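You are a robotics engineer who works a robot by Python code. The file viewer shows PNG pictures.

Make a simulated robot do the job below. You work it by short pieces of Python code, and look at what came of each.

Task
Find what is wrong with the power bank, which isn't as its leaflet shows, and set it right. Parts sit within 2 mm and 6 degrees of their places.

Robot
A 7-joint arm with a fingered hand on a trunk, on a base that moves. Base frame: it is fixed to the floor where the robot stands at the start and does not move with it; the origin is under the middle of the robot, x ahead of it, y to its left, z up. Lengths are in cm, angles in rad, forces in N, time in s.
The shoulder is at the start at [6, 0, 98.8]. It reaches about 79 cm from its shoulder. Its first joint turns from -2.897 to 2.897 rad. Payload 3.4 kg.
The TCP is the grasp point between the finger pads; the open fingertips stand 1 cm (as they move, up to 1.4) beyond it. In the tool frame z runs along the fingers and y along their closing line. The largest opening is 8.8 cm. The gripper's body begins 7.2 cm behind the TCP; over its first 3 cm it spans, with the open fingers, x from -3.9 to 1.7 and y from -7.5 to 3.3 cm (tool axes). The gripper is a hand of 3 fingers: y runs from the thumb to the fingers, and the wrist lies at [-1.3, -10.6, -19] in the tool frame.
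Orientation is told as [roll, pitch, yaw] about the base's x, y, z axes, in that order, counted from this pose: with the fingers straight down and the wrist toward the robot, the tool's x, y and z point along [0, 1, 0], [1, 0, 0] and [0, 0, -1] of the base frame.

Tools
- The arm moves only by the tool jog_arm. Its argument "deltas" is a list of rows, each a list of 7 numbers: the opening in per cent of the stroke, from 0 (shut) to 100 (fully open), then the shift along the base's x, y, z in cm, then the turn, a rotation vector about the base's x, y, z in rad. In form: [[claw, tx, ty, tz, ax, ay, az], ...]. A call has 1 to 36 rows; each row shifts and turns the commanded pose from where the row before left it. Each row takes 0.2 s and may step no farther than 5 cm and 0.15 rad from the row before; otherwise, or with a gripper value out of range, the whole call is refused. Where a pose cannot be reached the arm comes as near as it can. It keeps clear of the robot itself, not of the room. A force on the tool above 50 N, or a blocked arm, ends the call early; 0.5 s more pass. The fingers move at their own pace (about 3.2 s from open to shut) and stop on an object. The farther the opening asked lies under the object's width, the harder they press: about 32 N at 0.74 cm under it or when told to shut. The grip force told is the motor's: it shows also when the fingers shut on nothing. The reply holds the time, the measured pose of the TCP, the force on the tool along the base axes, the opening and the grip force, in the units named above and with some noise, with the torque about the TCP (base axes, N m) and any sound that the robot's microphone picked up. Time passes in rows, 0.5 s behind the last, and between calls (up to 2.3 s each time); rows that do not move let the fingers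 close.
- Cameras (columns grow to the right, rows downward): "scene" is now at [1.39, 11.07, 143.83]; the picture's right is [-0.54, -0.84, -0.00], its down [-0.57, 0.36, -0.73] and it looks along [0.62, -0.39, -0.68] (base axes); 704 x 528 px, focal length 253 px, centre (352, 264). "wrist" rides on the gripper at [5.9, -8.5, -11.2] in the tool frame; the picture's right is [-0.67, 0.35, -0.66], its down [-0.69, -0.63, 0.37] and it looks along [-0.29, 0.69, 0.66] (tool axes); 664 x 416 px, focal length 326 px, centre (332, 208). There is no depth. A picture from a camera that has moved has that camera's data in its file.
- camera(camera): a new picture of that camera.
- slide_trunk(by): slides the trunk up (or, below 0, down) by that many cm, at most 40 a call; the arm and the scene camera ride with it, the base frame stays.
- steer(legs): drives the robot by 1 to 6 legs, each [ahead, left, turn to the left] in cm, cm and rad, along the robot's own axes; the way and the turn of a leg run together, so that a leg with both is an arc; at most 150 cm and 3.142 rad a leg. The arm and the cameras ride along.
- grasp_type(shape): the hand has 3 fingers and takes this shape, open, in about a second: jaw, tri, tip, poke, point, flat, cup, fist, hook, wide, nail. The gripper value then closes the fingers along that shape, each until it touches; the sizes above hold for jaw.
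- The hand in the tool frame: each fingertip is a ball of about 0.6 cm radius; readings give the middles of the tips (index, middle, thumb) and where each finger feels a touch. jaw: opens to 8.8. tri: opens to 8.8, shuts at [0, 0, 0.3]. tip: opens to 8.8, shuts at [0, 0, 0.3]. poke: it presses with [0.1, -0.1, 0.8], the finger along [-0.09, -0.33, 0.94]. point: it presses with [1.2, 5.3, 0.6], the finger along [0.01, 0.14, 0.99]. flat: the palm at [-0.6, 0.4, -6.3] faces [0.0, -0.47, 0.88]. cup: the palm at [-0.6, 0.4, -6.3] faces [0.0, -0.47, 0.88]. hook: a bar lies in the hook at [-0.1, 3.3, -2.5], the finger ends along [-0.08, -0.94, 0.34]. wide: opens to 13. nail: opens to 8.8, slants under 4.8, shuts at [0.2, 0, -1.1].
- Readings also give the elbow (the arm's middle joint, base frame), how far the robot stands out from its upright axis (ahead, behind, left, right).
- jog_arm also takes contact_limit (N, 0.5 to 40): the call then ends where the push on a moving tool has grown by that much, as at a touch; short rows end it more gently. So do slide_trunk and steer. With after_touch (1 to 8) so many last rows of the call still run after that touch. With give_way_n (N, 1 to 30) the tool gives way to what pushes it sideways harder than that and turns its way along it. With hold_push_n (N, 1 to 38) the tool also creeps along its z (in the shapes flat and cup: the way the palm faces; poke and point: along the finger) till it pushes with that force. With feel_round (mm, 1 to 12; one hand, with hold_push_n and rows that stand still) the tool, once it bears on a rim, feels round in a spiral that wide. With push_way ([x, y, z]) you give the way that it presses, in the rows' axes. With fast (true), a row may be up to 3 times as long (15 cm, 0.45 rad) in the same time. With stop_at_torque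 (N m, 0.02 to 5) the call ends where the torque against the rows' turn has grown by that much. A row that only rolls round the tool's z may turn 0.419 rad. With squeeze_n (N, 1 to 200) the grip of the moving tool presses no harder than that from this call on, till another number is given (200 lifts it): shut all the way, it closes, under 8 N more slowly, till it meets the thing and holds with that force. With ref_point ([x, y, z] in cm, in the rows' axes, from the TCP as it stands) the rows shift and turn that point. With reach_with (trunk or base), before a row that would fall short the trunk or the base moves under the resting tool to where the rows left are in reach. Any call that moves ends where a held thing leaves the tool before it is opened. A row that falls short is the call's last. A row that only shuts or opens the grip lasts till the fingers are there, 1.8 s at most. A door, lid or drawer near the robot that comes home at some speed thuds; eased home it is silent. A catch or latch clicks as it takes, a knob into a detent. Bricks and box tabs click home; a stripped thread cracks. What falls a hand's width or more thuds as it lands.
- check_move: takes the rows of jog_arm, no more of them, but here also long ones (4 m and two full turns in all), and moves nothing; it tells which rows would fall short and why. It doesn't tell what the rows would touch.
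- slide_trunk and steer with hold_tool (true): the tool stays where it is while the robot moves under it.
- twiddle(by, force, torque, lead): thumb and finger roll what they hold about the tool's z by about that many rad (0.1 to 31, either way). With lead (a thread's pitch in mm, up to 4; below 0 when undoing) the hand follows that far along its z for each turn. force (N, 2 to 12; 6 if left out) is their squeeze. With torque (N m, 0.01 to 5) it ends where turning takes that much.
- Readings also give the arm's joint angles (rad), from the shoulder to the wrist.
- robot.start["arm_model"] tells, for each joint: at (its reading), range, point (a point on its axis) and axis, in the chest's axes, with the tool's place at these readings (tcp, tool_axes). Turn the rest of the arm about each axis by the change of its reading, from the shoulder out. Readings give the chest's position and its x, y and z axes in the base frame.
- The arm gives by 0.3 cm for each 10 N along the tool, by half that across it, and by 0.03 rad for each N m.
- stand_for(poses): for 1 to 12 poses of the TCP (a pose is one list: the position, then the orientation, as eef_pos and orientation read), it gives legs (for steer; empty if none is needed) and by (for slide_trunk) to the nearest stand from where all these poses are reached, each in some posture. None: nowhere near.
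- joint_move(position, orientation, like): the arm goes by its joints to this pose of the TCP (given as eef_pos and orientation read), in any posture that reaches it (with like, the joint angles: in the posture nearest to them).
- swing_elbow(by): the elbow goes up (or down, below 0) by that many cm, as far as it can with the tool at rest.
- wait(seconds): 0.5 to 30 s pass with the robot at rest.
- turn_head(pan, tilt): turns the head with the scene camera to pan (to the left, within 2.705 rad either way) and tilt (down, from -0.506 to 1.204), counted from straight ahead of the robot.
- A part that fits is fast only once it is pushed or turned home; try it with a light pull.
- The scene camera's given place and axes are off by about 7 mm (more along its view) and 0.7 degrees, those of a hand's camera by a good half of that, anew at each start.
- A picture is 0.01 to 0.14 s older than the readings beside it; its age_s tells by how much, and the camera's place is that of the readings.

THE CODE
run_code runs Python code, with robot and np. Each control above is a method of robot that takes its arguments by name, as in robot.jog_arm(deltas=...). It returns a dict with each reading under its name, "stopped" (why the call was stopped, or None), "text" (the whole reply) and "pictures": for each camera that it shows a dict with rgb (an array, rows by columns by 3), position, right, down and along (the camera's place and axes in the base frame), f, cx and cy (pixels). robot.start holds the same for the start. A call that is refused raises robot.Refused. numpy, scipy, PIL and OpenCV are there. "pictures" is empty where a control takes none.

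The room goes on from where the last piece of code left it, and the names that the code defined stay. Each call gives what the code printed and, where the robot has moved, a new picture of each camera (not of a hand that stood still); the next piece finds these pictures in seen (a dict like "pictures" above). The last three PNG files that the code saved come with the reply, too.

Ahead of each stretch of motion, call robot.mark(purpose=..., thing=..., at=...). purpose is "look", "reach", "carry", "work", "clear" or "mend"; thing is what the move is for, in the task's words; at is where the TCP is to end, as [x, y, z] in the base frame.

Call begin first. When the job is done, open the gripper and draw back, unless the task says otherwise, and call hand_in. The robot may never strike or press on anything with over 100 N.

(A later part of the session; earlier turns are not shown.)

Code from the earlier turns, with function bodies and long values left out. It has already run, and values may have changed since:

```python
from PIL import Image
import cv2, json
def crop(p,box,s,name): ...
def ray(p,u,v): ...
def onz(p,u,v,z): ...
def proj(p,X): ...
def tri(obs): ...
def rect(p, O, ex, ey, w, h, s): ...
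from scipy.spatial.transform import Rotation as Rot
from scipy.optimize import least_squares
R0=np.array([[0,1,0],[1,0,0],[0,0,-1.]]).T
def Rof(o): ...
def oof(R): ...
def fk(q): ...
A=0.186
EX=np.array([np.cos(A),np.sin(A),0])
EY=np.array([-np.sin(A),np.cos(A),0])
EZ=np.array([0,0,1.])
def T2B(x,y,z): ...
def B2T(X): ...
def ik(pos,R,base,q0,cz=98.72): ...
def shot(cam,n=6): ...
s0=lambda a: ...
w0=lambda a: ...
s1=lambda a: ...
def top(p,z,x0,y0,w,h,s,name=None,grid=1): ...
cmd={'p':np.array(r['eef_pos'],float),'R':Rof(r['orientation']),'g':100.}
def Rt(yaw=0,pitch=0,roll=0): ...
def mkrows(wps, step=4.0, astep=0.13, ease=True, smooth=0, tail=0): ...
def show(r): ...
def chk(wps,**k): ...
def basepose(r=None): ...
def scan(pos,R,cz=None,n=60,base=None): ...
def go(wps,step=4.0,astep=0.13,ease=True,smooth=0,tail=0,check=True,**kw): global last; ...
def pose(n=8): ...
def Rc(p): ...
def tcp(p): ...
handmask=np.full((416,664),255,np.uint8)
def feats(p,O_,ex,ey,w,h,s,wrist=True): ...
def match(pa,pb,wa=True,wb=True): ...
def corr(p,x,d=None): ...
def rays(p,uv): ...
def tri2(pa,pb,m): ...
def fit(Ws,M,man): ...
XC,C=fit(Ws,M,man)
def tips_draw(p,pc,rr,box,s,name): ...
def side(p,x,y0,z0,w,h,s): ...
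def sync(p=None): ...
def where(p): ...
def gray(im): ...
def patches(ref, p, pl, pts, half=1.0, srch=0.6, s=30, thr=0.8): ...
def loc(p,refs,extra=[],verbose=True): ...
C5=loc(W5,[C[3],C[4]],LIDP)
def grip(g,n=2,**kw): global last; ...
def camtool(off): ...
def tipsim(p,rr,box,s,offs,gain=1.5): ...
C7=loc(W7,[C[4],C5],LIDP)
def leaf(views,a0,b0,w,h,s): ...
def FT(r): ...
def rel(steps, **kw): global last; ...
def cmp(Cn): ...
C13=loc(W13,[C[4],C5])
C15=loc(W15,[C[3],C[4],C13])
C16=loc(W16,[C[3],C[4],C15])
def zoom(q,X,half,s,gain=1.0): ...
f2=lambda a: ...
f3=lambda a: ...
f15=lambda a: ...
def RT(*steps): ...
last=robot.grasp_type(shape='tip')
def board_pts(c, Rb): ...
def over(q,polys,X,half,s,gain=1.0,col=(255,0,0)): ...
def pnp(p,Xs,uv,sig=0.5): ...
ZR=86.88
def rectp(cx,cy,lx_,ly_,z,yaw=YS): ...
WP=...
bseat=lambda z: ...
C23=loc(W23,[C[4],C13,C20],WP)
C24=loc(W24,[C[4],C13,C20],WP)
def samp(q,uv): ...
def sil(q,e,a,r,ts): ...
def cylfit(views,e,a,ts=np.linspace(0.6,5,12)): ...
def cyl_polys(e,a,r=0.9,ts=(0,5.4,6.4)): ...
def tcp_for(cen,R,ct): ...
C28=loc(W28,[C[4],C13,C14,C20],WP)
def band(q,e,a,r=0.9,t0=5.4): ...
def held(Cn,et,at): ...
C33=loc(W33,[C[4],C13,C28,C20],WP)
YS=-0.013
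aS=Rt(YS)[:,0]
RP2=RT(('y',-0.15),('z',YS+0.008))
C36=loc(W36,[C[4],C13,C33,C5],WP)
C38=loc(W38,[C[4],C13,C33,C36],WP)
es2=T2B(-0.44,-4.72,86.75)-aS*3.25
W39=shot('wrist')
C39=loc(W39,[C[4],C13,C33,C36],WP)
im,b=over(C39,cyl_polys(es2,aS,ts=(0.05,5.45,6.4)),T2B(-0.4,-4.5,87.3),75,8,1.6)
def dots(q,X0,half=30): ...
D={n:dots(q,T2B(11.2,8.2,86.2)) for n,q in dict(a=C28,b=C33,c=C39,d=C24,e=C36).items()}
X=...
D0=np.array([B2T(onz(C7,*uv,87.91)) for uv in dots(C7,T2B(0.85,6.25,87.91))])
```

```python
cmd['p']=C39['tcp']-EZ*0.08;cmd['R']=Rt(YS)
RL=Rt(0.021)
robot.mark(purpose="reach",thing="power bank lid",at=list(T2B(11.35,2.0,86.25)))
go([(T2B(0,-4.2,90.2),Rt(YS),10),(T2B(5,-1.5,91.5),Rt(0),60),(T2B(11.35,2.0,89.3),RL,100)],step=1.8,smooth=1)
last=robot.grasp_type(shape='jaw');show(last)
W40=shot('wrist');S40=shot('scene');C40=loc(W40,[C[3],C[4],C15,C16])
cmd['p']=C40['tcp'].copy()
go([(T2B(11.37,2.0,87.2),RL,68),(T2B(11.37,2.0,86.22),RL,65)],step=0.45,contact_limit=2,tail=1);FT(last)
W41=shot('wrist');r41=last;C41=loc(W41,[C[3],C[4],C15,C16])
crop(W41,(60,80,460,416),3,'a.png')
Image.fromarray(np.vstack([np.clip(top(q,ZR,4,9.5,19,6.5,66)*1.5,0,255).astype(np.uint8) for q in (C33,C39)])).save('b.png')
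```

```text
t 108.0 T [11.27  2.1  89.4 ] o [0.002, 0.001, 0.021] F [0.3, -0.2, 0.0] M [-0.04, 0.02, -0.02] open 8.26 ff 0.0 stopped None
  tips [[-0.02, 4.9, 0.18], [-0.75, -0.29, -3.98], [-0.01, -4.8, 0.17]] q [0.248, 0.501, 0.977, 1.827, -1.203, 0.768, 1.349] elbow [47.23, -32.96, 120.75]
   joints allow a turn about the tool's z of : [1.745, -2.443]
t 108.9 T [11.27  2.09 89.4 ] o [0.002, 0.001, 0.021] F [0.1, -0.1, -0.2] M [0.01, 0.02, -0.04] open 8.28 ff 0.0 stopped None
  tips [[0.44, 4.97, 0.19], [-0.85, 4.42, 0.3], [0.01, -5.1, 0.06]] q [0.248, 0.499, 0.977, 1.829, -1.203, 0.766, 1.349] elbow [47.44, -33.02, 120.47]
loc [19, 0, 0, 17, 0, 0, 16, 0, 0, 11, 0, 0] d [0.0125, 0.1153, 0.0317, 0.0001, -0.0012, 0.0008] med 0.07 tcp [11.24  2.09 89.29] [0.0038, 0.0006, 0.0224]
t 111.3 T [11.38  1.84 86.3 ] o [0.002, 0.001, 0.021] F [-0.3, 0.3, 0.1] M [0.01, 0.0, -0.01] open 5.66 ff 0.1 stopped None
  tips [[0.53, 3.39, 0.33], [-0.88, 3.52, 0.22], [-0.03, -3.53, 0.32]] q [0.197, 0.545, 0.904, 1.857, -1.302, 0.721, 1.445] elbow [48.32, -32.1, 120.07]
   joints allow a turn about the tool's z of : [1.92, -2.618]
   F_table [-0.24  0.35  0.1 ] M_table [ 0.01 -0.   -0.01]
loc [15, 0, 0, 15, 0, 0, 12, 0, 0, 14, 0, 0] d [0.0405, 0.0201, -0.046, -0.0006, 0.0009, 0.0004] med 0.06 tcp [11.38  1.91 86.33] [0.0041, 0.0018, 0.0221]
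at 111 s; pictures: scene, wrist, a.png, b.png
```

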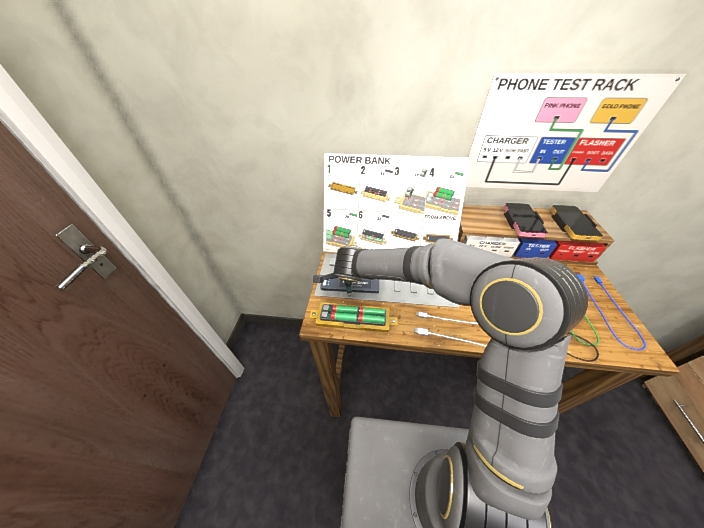

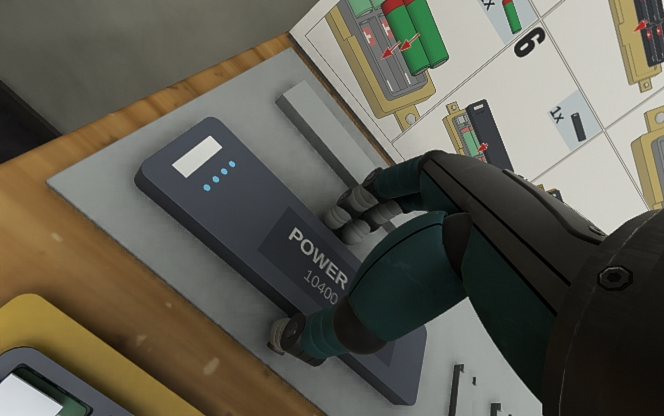

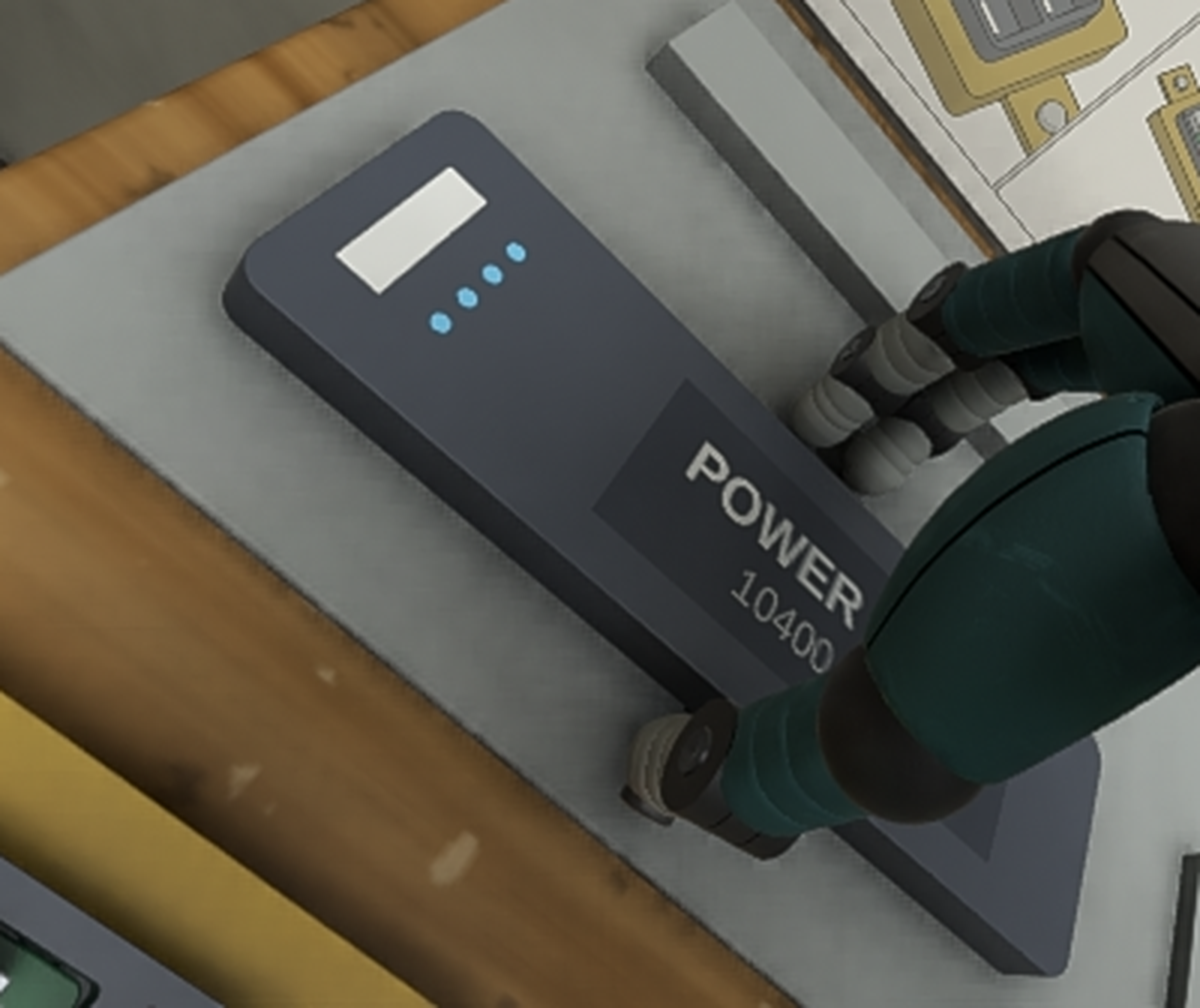

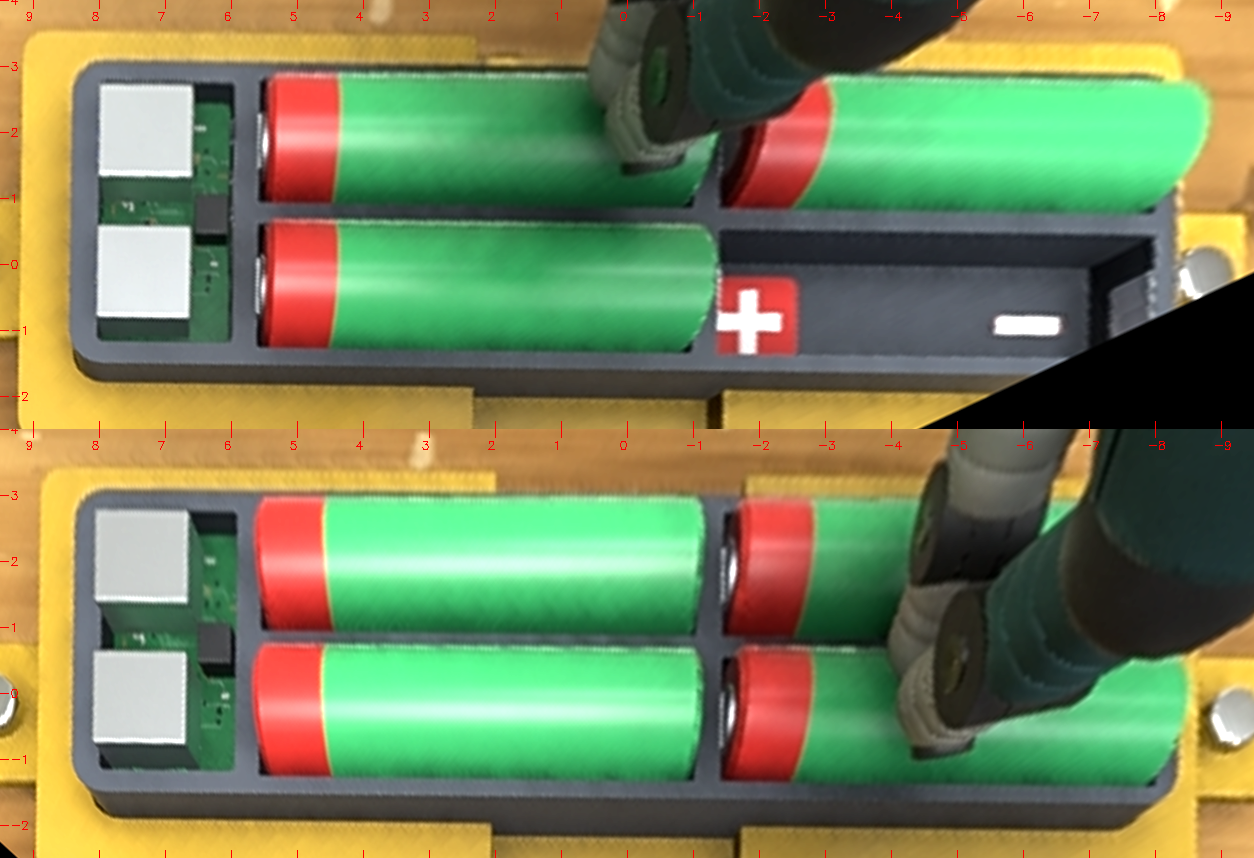

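```python
rel([[63,0,0,-0.07],[60,0,0,-0.07]],contact_limit=2)
grip(0,3,squeeze_n=14);FT(last)
W42=shot('wrist');r42=last;C42=loc(W42,[C[3],C[4],C15,C16])
Image.fromarray(np.vstack([top(q,86.23,15,12,24,8,52) for q in (C41,C42)])).save('a.png')
```

```text
t 112.4 T [11.38  1.79 86.26] o [0.002, -0.001, 0.021] F [-0.1, -0.6, 0.7] M [-0.01, -0.02, 0.02] open 5.29 ff 0.1 stopped None
  tips [[0.53, 3.27, 0.29], [-0.94, 3.27, 0.25], [0.04, -3.12, 0.3]] q [0.197, 0.543, 0.904, 1.859, -1.304, 0.719, 1.447] elbow [48.32, -32.1, 120.07]
   touch : [None, [-0.67, 3.21, 1.04], None]
   joints allow a turn about the tool's z of : [1.92, -2.618]
   F_table [-0.21 -0.57  0.7 ] M_table [-0.01 -0.02  0.02]
t 114.0 T [11.38  1.79 86.27] o [0.002, -0.001, 0.021] F [-0.4, -0.2, 0.7] M [-0.03, -0.01, 0.01] open 3.94 ff 13.3 stopped None
  tips [[0.49, 2.59, 0.36], [-0.86, 2.61, 0.3], [-0.02, -2.7, 0.24]] q [0.197, 0.543, 0.904, 1.859, -1.304, 0.719, 1.447] elbow [48.32, -32.1, 120.07]
   mean force : [-0.01, 0.1, 0.63]
   touch : [[0.44, 2.2, 0.31], [-0.87, 2.34, 0.49], [0.03, -2.38, 0.3]]
   joints allow a turn about the tool's z of : [1.92, -2.618]
   F_table [0.01 0.1  0.63] M_table [-0.03 -0.    0.01]
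loc [15, 0, 0, 15, 0, 0, 12, 0, 0, 14, 0, 0] d [0.0241, 0.0149, -0.0429, -0.0005, 0.0009, 0.0005] med 0.05 tcp [11.38  1.86 86.31] [0.0037, 0.001, 0.0224]
at 114 s; pictures: scene, wrist, a.png
```

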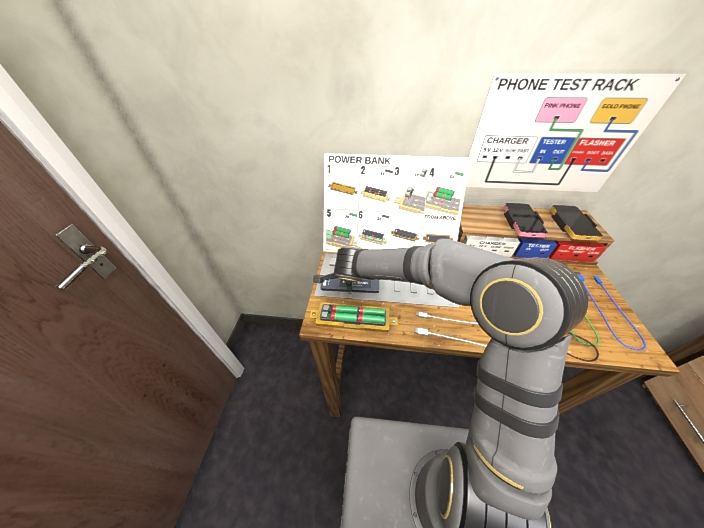

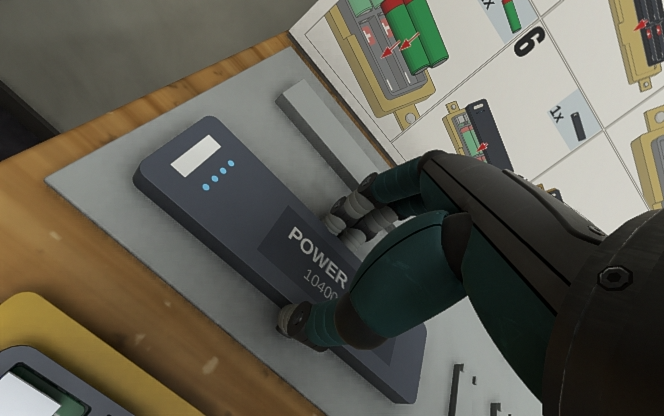

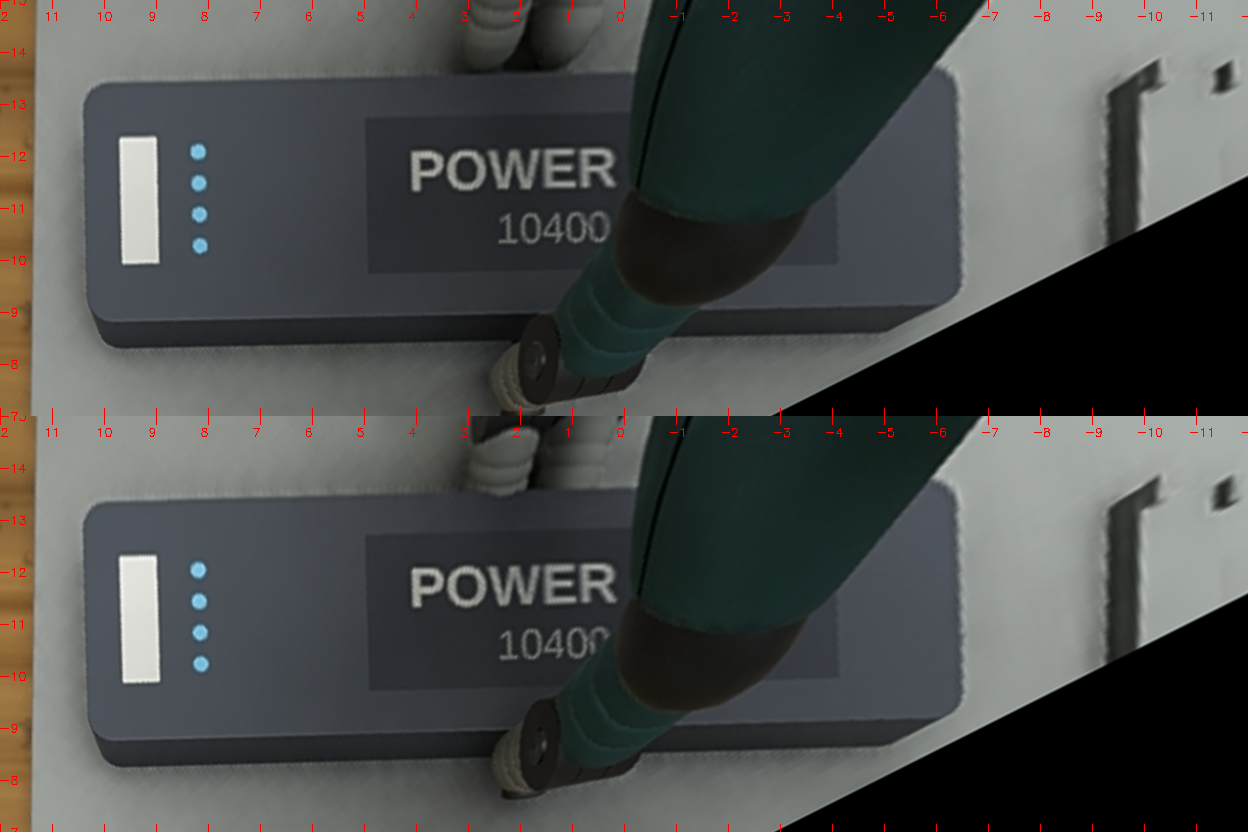

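```python
cmd['p']=C42['tcp']-EZ*0.05;YS=-0.011
robot.mark(purpose="carry",thing="power bank lid",at=list(T2B(0.83,-0.08,87.95)))
wps=[(T2B(11.38,1.86,88.5),RL,0),(T2B(9.5,1.5,90.3),Rt(0.015),0),(T2B(1.6,0.05,90.4),Rt(YS),0),(T2B(0.83,-0.08,89.2),Rt(YS),0)]
chk(wps+[(T2B(0.83,-0.08,87.3),Rt(YS),0)],step=1.6)
go(wps,step=1.6,tail=1)
W43=shot('wrist');r43=last;C43=loc(W43,[C[4],C5,C13,C33],WP)
LC0=T2B(0.785,0.025,87.91);LR0=Rot.from_euler('z',A-0.012).as_matrix()
def lidpose(Cn,c,R):
    for it in range(2):
        # express the camera in the frame in which the lid is at its original place
        Mx=LR0@R.T;q=dict(Cn);q['position']=LC0+Mx@(Cn['position']-c)
        for k in ('right','down','along'): q[k]=Mx@Cn[k]
        pts=[LC0+LR0@np.array([a,b,0]) for a,b in [(1.2,7.3),(-1.2,7.3),(0,6.3),(0.6,6.5),(-0.6,6.5),(1.5,2.9),(-1.45,2.9),(0.4,1.7),(0.4,1.0),(0.4,0.3),(-0.6,0.3),(-0.2,0.0),(-1.5,-6.0)]]
        global handmask
        hm=handmask;handmask=np.full_like(hm,255)
        Xs,uv=patches(C7,q,(-EY,-EX),pts,half=0.65,srch=0.5,s=36,thr=0.85);handmask=hm
        L=(np.array(Xs)-LC0)@LR0;uv=np.array(uv)
        f=lambda x:np.r_[(proj(Cn,c+x[:3]+L@(Rot.from_rotvec(x[3:]).as_matrix()@R).T)-uv).ravel()/0.2,x[3:]/0.05]
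        s=least_squares(f,np.zeros(6),loss='soft_l1');c=c+s.x[:3];R=Rot.from_rotvec(s.x[3:]).as_matrix()@R
    print('lid',B2T(c),'rpy',np.round(Rot.from_matrix(Rot.from_euler('z',-A).as_matrix()@R).as_euler('xyz'),4).tolist(),len(uv),np.abs(s.fun).max().round(1));return c,R
lidpose(C42,T2B(11.3,1.94,86.23),Rot.from_euler('z',A+0.02).as_matrix())
lc,lR=lidpose(C43,C43['tcp']+C43['R']@np.array([0.07,-0.09,0.08]),C43['R']@R0.T)
crop(W43,(60,80,460,416),3,'a.png')
```

```text
every row is in reach
fingertips at the last pose, as now bent (base frame): [[64.4, -7.5, 86.9], [64.7, -8.9, 86.9], [59.3, -9.0, 86.9]]
t 116.6 T [ 0.85 -0.14 89.09] o [-0.005, -0.007, -0.006] F [0.0, 0.3, 0.0] M [0.02, -0.02, 0.0] open 3.89 ff 14.1 stopped None
  tips [[0.49, 2.59, 0.36], [-0.94, 2.5, 0.46], [-0.02, -2.7, 0.24]] q [0.508, -0.01, 1.206, 2.246, -0.852, 0.539, 1.372] elbow [34.71, -32.07, 124.93]
   touch : [[0.5, 2.2, 0.33], [-0.99, 2.14, 0.45], [0.02, -2.44, 0.28]]
   joints allow a turn about the tool's z of : [2.793, -0.175]
loc [30, 8, 4, 24, 6, 4, 33, 7, 3, 30, 5, 2] d [-0.0457, 0.0088, -0.1219, -0.0002, 0.0021, 0.0018] med 0.04 tcp [ 0.82 -0.05 89.13] [-0.0041, -0.0062, -0.0067]
lid [11.33  1.93 86.21] rpy [0.0009, 0.0008, 0.0288] 13 1.0
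lid [ 0.77  0.05 89.03] rpy [0.0019, -0.004, -0.0082] 13 0.7
at 117 s; pictures: scene, wrist, a.png
```

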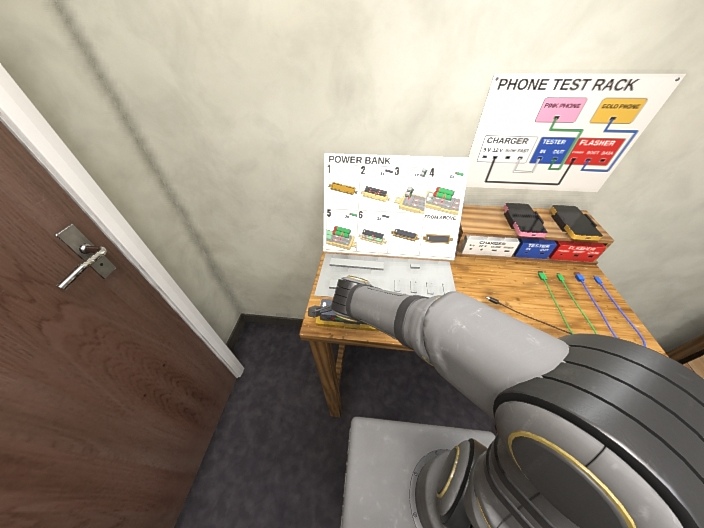

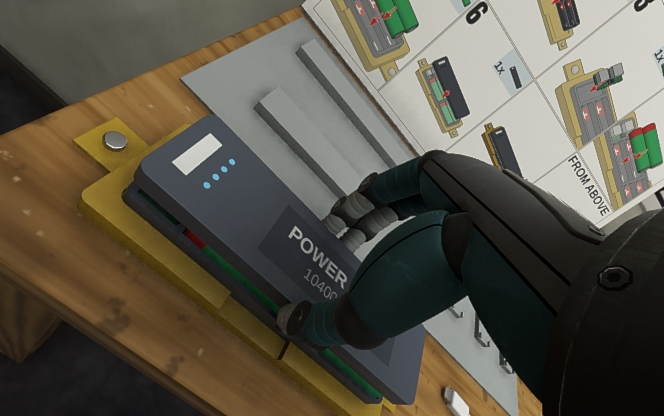

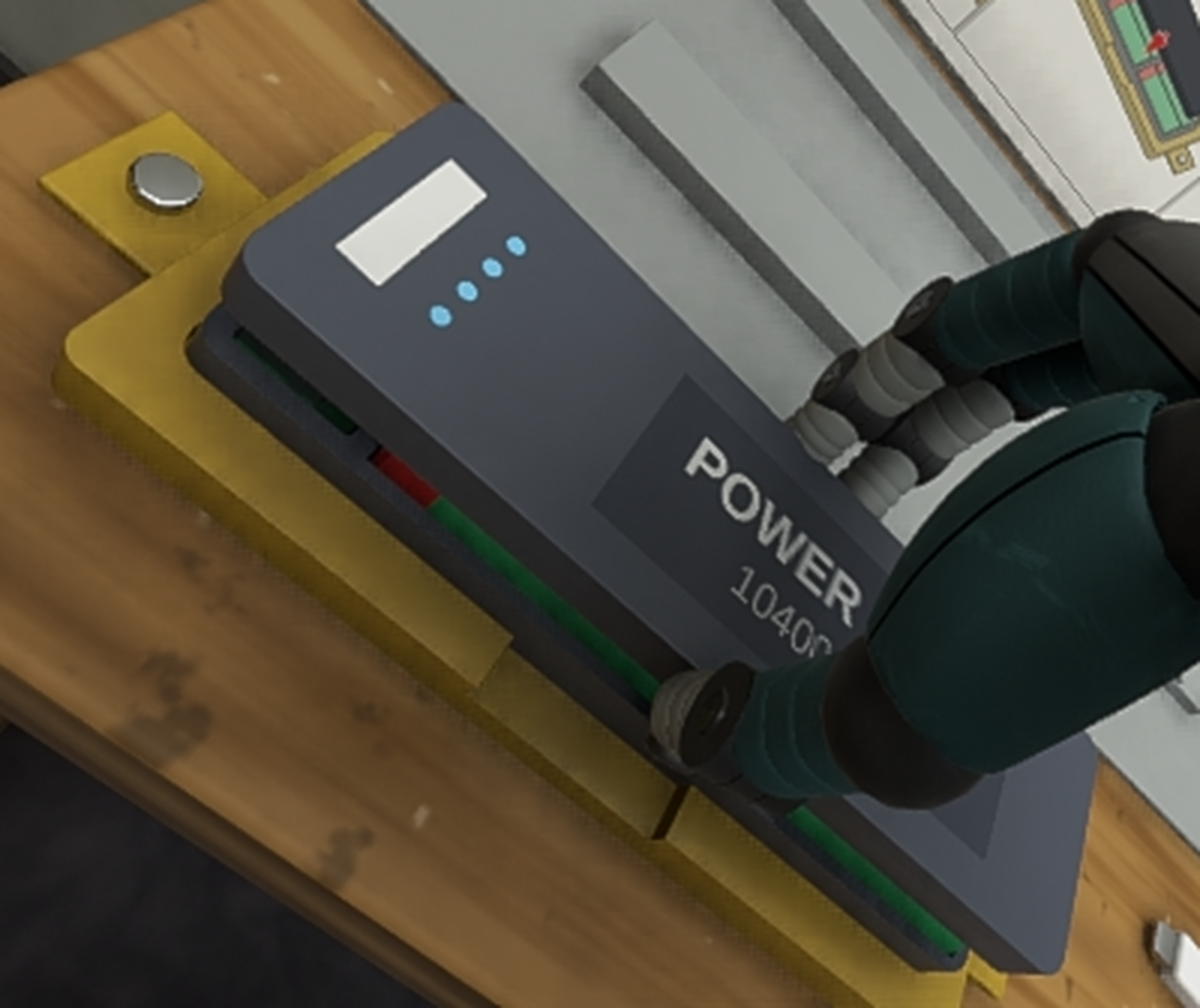

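```python
rel([[0,-0.02,-0.05,-0.2],[0,0,0,-0.25]]+[[0,0,0,-0.15]]*7,contact_limit=4)
W44=shot('wrist');r44=last;C44=loc(W44,[C[4],C5,C13,C33],WP)
lc,lR=lidpose(C44,C44['tcp']+C44['R']@np.array([0.07,-0.09,0.08]),C44['R']@R0.T);cmp(C44)
```

```text
t 118.9 T [ 0.78 -0.21 88.08] o [-0.007, -0.005, -0.008] F [0.8, 1.2, 1.0] M [0.02, -0.02, 0.0] open 3.89 ff 13.7 stopped stopped in row 9: the force on the tool changed by as much as was asked; the commanded pose now lies on the row's line, as far along as the tool got
  tips [[0.49, 2.59, 0.36], [-0.94, 2.5, 0.46], [-0.02, -2.7, 0.24]] q [0.487, 0.051, 1.201, 2.262, -0.981, 0.555, 1.482] elbow [36.31, -32.18, 124.45]
   touch : [[0.48, 2.14, 0.29], [-0.91, 2.19, 0.4], [0.08, -2.42, 0.31]]
   joints allow a turn about the tool's z of : [2.967, -0.175]
   stopped in row 9 : the force on the tool changed by as much as was asked; the commanded pose now lies on the row's line, as far along as the tool got
   F_table [1.01 1.03 1.  ] M_table [ 0.02 -0.02  0.  ]
loc [23, 7, 4, 26, 6, 5, 26, 6, 2, 27, 5, 2] d [-0.0469, 0.0445, -0.0562, 0.0002, 0.0002, 0.0012] med 0.05 tcp [ 0.83 -0.14 88.04] [-0.0035, -0.0058, -0.0069]
lid [ 0.8  -0.03 87.97] rpy [0.0008, -0.0019, -0.0116] 13 0.3
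at 119 s; pictures: scene, wrist, a.png, b.png
```

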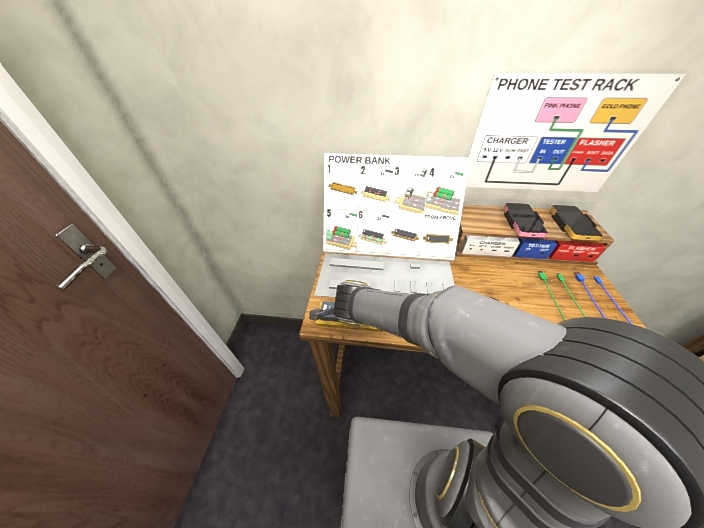

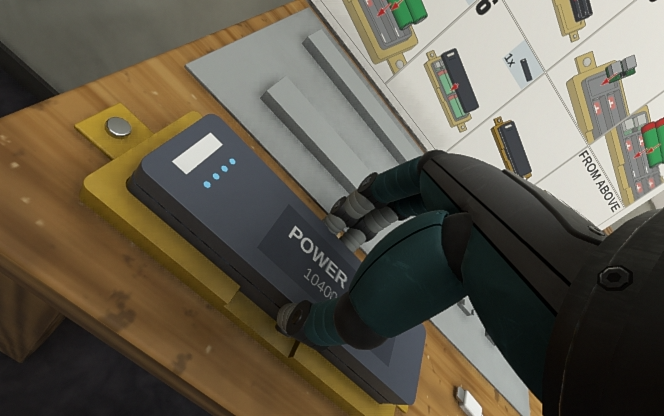

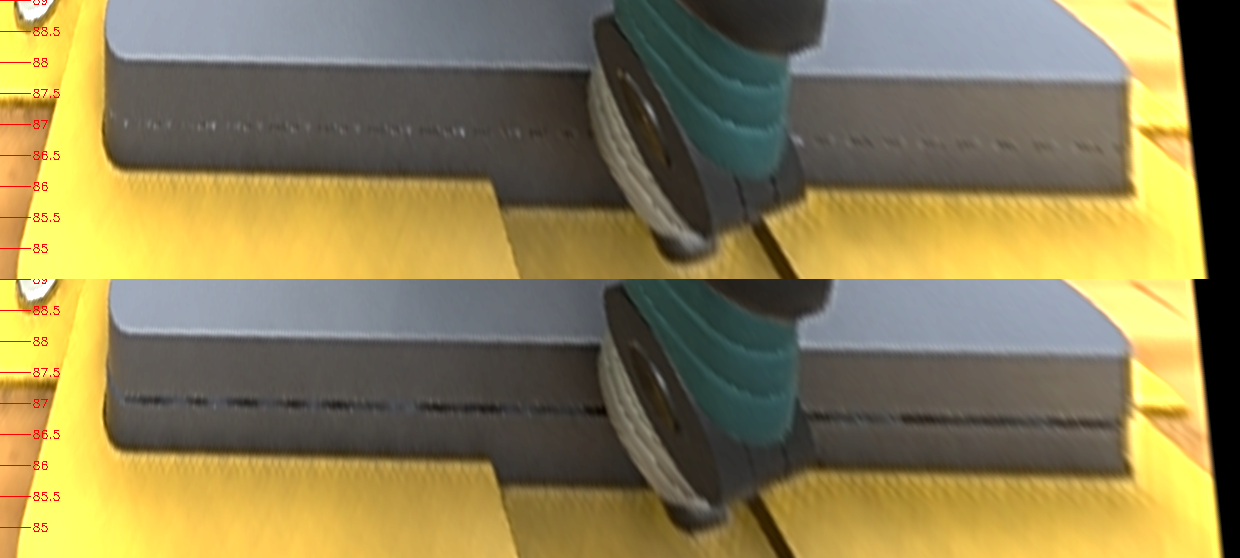

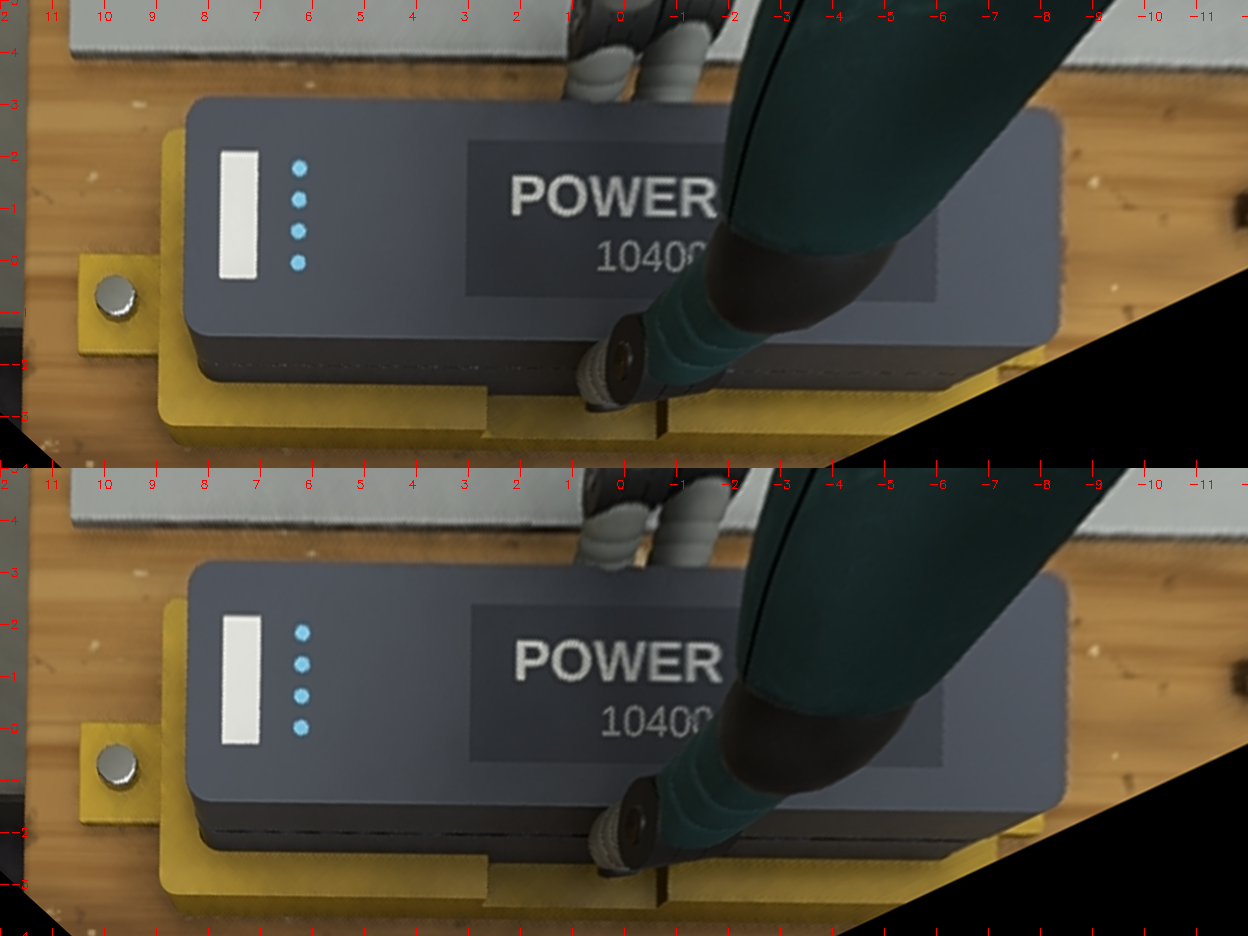

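```python
robot.mark(purpose="work",thing="power bank lid",at=list(T2B(0.83,-0.1,87.9)))
rel([[0,-0.01,0.005,-0.12]]*3+[[0,0,0,-0.12]]*5,contact_limit=15,squeeze_n=25)
W45=shot('wrist');r45=last;C45=loc(W45,[C[4],C5,C13,C33],WP)
lc,lR=lidpose(C45,lc,lR);cmp(C45)
```

```text
t 120.9 T [ 0.86 -0.16 87.99] o [-0.007, -0.005, -0.008] F [-1.2, 0.0, 6.3] M [-0.01, 0.02, -0.05] open 3.48 ff 25.1 stopped stopped in row 7: the force on the tool changed by as much as was asked; the commanded pose now lies on the row's line, as far along as the tool got
  tips [[0.53, 2.5, 0.3], [-1.01, 2.61, 0.33], [-0.02, -2.7, 0.24]] q [0.475, 0.072, 1.196, 2.257, -1.009, 0.567, 1.504] elbow [36.9, -32.28, 124.97]
   touch : [[0.41, 2.17, 0.37], [-0.99, 2.16, 0.28], [-0.01, -2.43, 0.3]]
   joints allow a turn about the tool's z of : [2.967, -0.175]
   stopped in row 7 : the force on the tool changed by as much as was asked; the commanded pose now lies on the row's line, as far along as the tool got
   F_table [-1.18  0.22  6.3 ] M_table [-0.01  0.02 -0.05]
loc [23, 7, 4, 26, 6, 5, 26, 6, 3, 27, 5, 2] d [-0.0046, 0.0074, -0.0146, 0.0003, 0.0004, 0.0009] med 0.04 tcp [ 0.9  -0.05 87.97] [-0.0044, -0.0053, -0.0077]
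lid [ 0.83 -0.02 87.97] rpy [-0.0002, -0.0005, -0.0102] 13 0.3
at 121 s; pictures: scene, wrist, a.png, b.png
```

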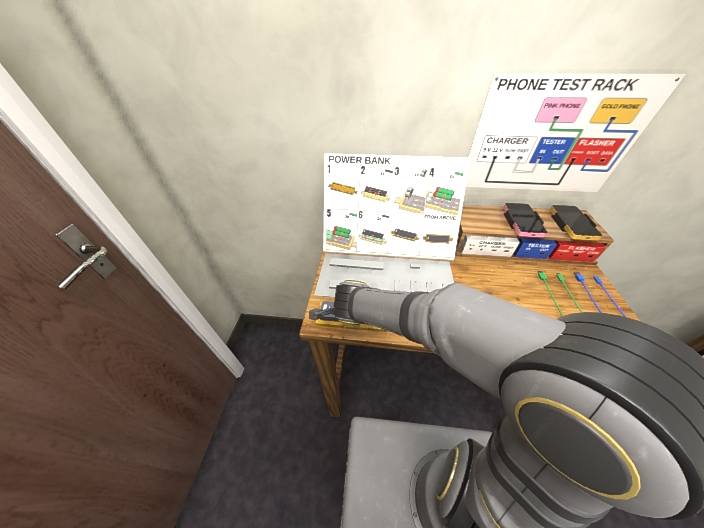

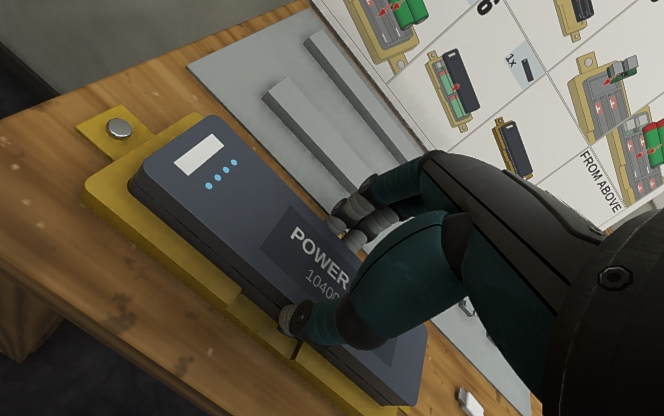

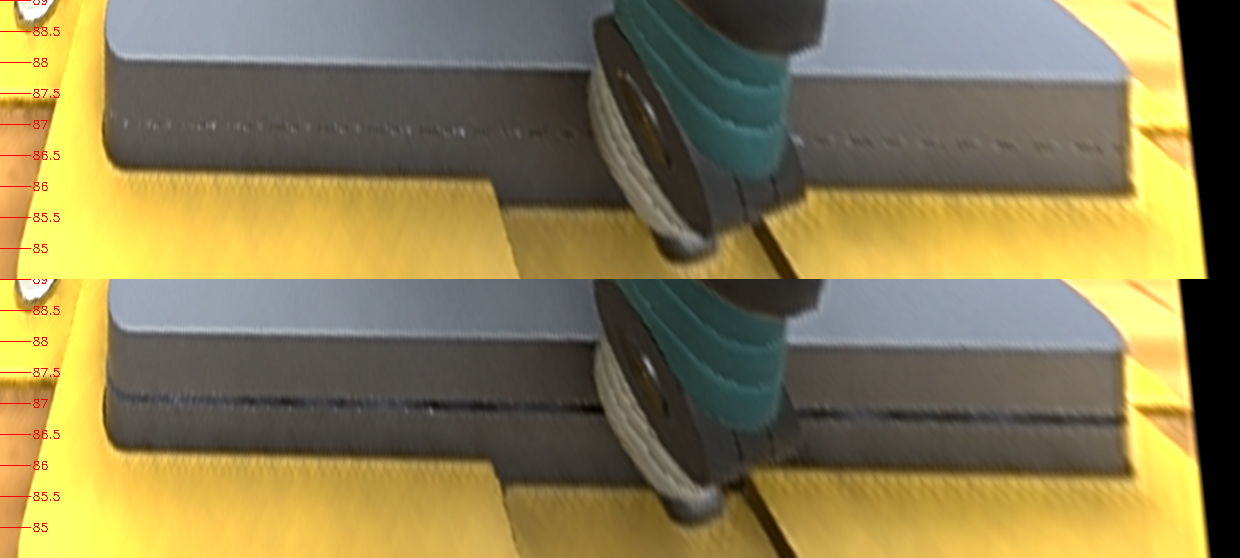

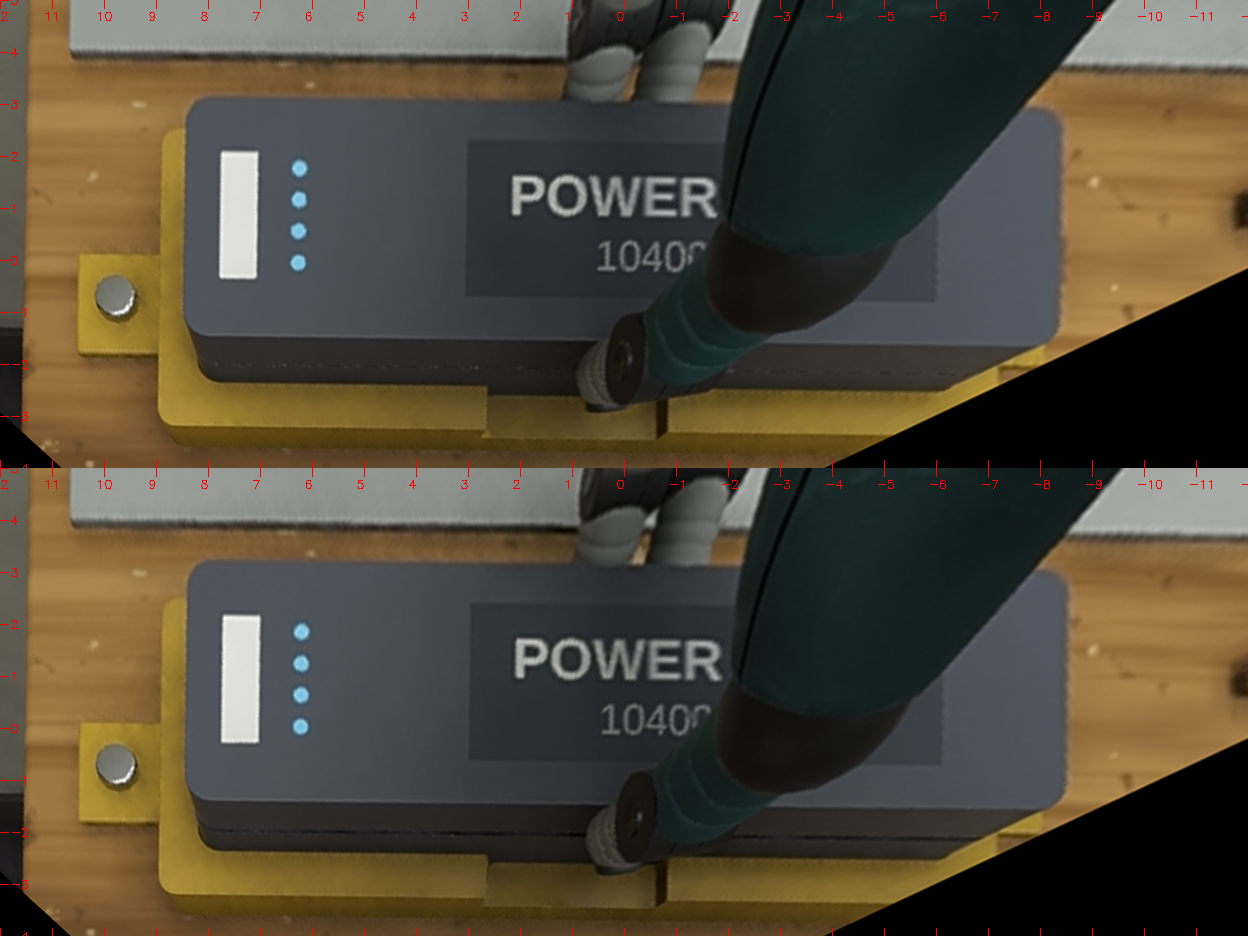

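```python
rel([[0,0,0,0.15],[0,-0.06,0,0.03],[0,-0.06,0,0],[0,0,0,0],[0,0,0,0]])
W46=shot('wrist');r46=last;C46=loc(W46,[C[4],C5,C13,C33],WP)
lc,lR=lidpose(C46,lc,lR);cmp(C46)
```

```text
t 122.0 T [ 0.76 -0.18 88.1 ] o [-0.007, -0.005, -0.008] F [2.9, 1.1, 0.7] M [0.0, 0.01, 0.02] open 3.49 ff 25.3 stopped None
  tips [[0.53, 2.5, 0.3], [-0.95, 2.58, 0.29], [-0.02, -2.7, 0.24]] q [0.483, 0.051, 1.199, 2.264, -0.984, 0.555, 1.489] elbow [36.37, -32.29, 124.66]
   mean force : [2.52, 1.33, 0.85]
   touch : [[0.49, 2.24, 0.34], [-1.0, 2.15, 0.32], [-0.13, -2.31, 0.23]]
   joints allow a turn about the tool's z of : [2.967, -0.175]
   F_table [2.72 0.84 0.85] M_table [0.   0.01 0.02]
loc [23, 7, 4, 26, 6, 5, 26, 6, 2, 27, 5, 2] d [-0.0774, 0.0658, -0.0867, -0.0004, 0.0001, -0.0001] med 0.04 tcp [ 0.77 -0.07 88.01] [-0.0033, -0.0059, -0.0075]
lid [ 0.75 -0.03 87.97] rpy [0.0003, -0.0023, -0.0084] 13 0.2
at 122 s; pictures: scene, wrist, a.png, b.png
```

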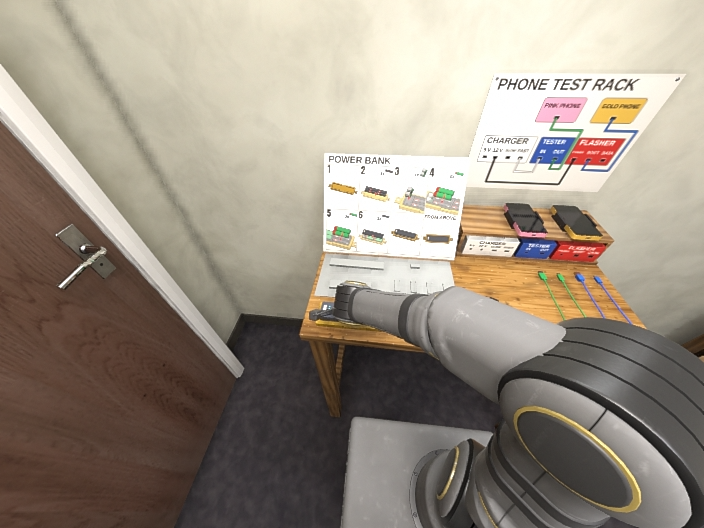

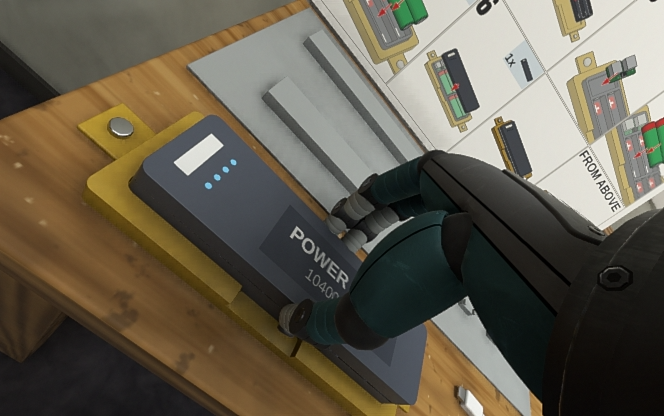

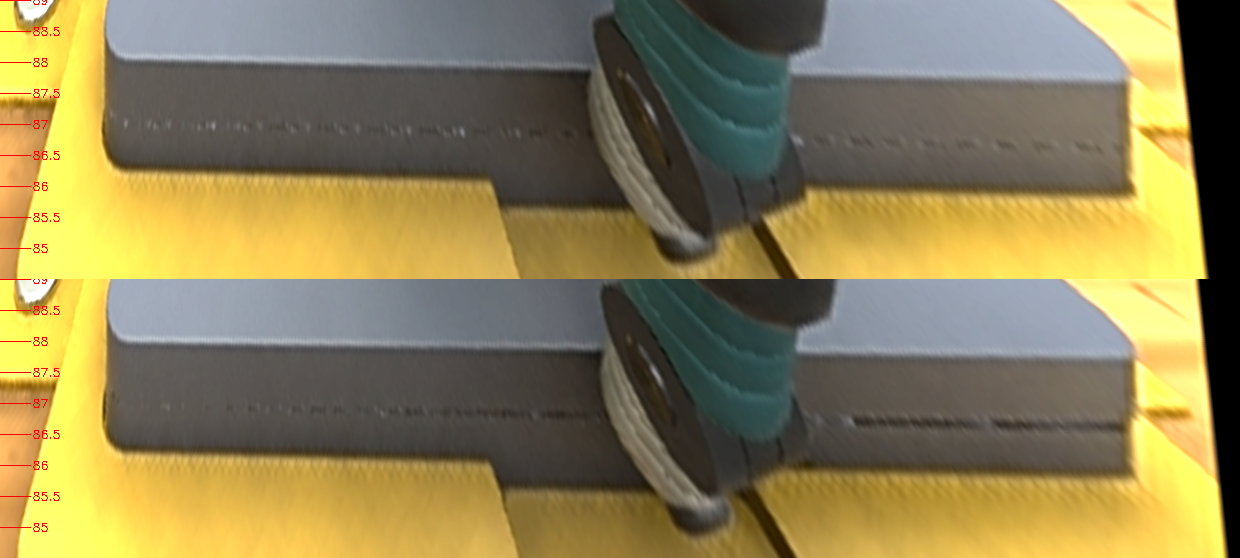

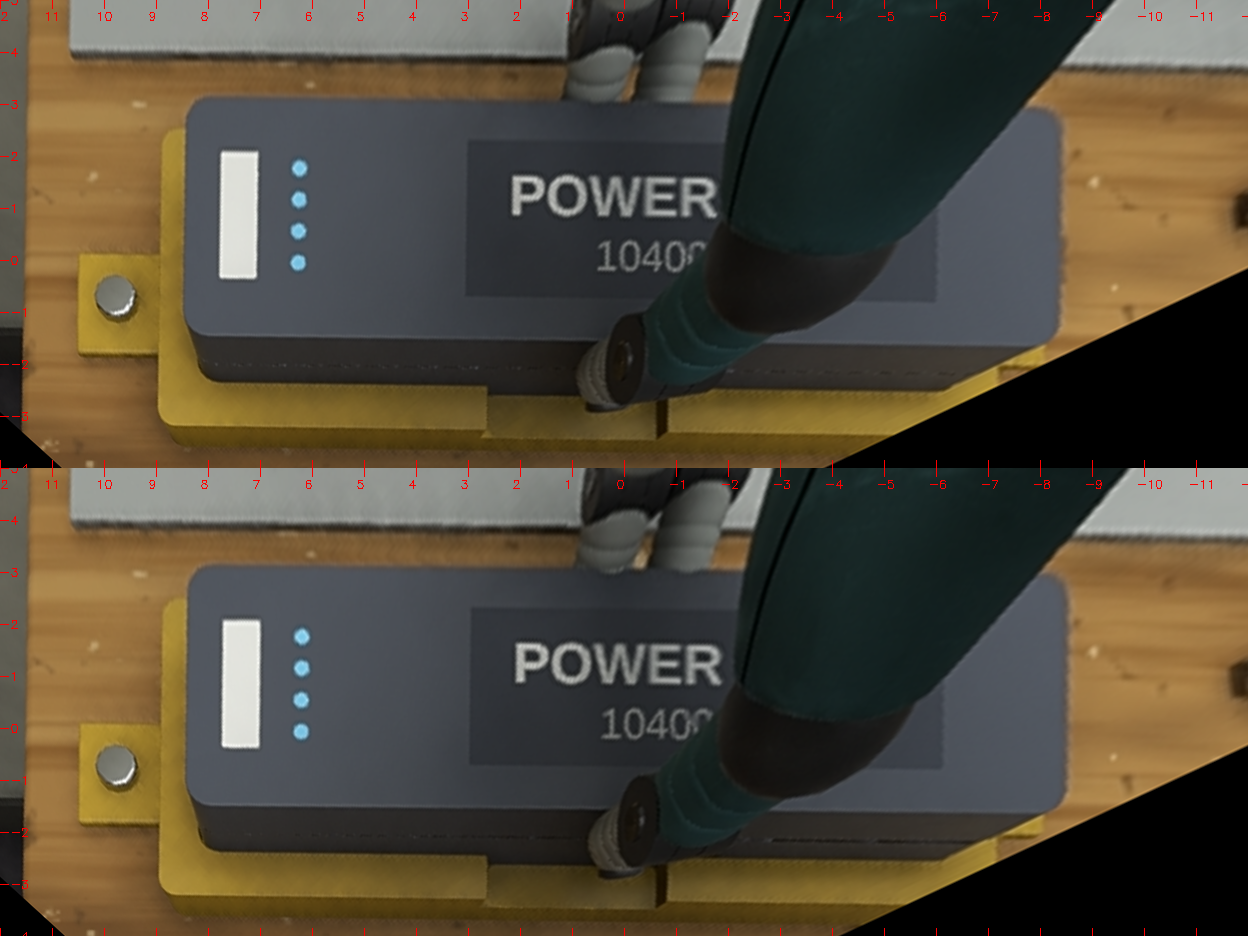

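```python
rel([[0,0.0,0,-0.15]]*8,contact_limit=24,squeeze_n=30)
W47=shot('wrist');r47=last;C47=loc(W47,[C[4],C5,C13,C33],WP)
lc,lR=lidpose(C47,lc,lR);cmp(C47)
```

```text
t 124.5 T [ 0.8  -0.13 87.76] o [-0.006, -0.013, -0.006] F [0.4, 0.1, 6.6] M [-0.02, 0.04, -0.04] open 3.38 ff 30.0 stopped stopped in row 8: the force on the tool changed by as much as was asked; the commanded pose now lies on the row's line, as far along as the tool got
  tips [[0.53, 2.5, 0.3], [-0.87, 2.49, 0.27], [-0.1, -2.71, 0.23]] q [0.463, 0.072, 1.187, 2.264, -1.038, 0.565, 1.536] elbow [36.9, -32.3, 124.96]
   touch : [[0.5, 2.24, 0.36], [-0.83, 2.13, 0.35], [-0.05, -2.4, 0.24]]
   joints allow a turn about the tool's z of : [2.967, -0.175]
   heard : snap
   stopped in row 8 : the force on the tool changed by as much as was asked; the commanded pose now lies on the row's line, as far along as the tool got
   F_table [0.41 0.02 6.6 ] M_table [-0.01  0.04 -0.04]
loc [23, 7, 4, 26, 6, 5, 26, 6, 2, 27, 5, 2] d [-0.0258, 0.1157, -0.0859, 0.0001, 0.0004, 0.0007] med 0.03 tcp [ 0.86 -0.01 87.8 ] [-0.0045, -0.0141, -0.0064]
lid [ 0.8   0.01 87.86] rpy [-0.0001, -0.0012, 0.0008] 13 0.4
at 124 s; pictures: scene, wrist, a.png, b.png
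```

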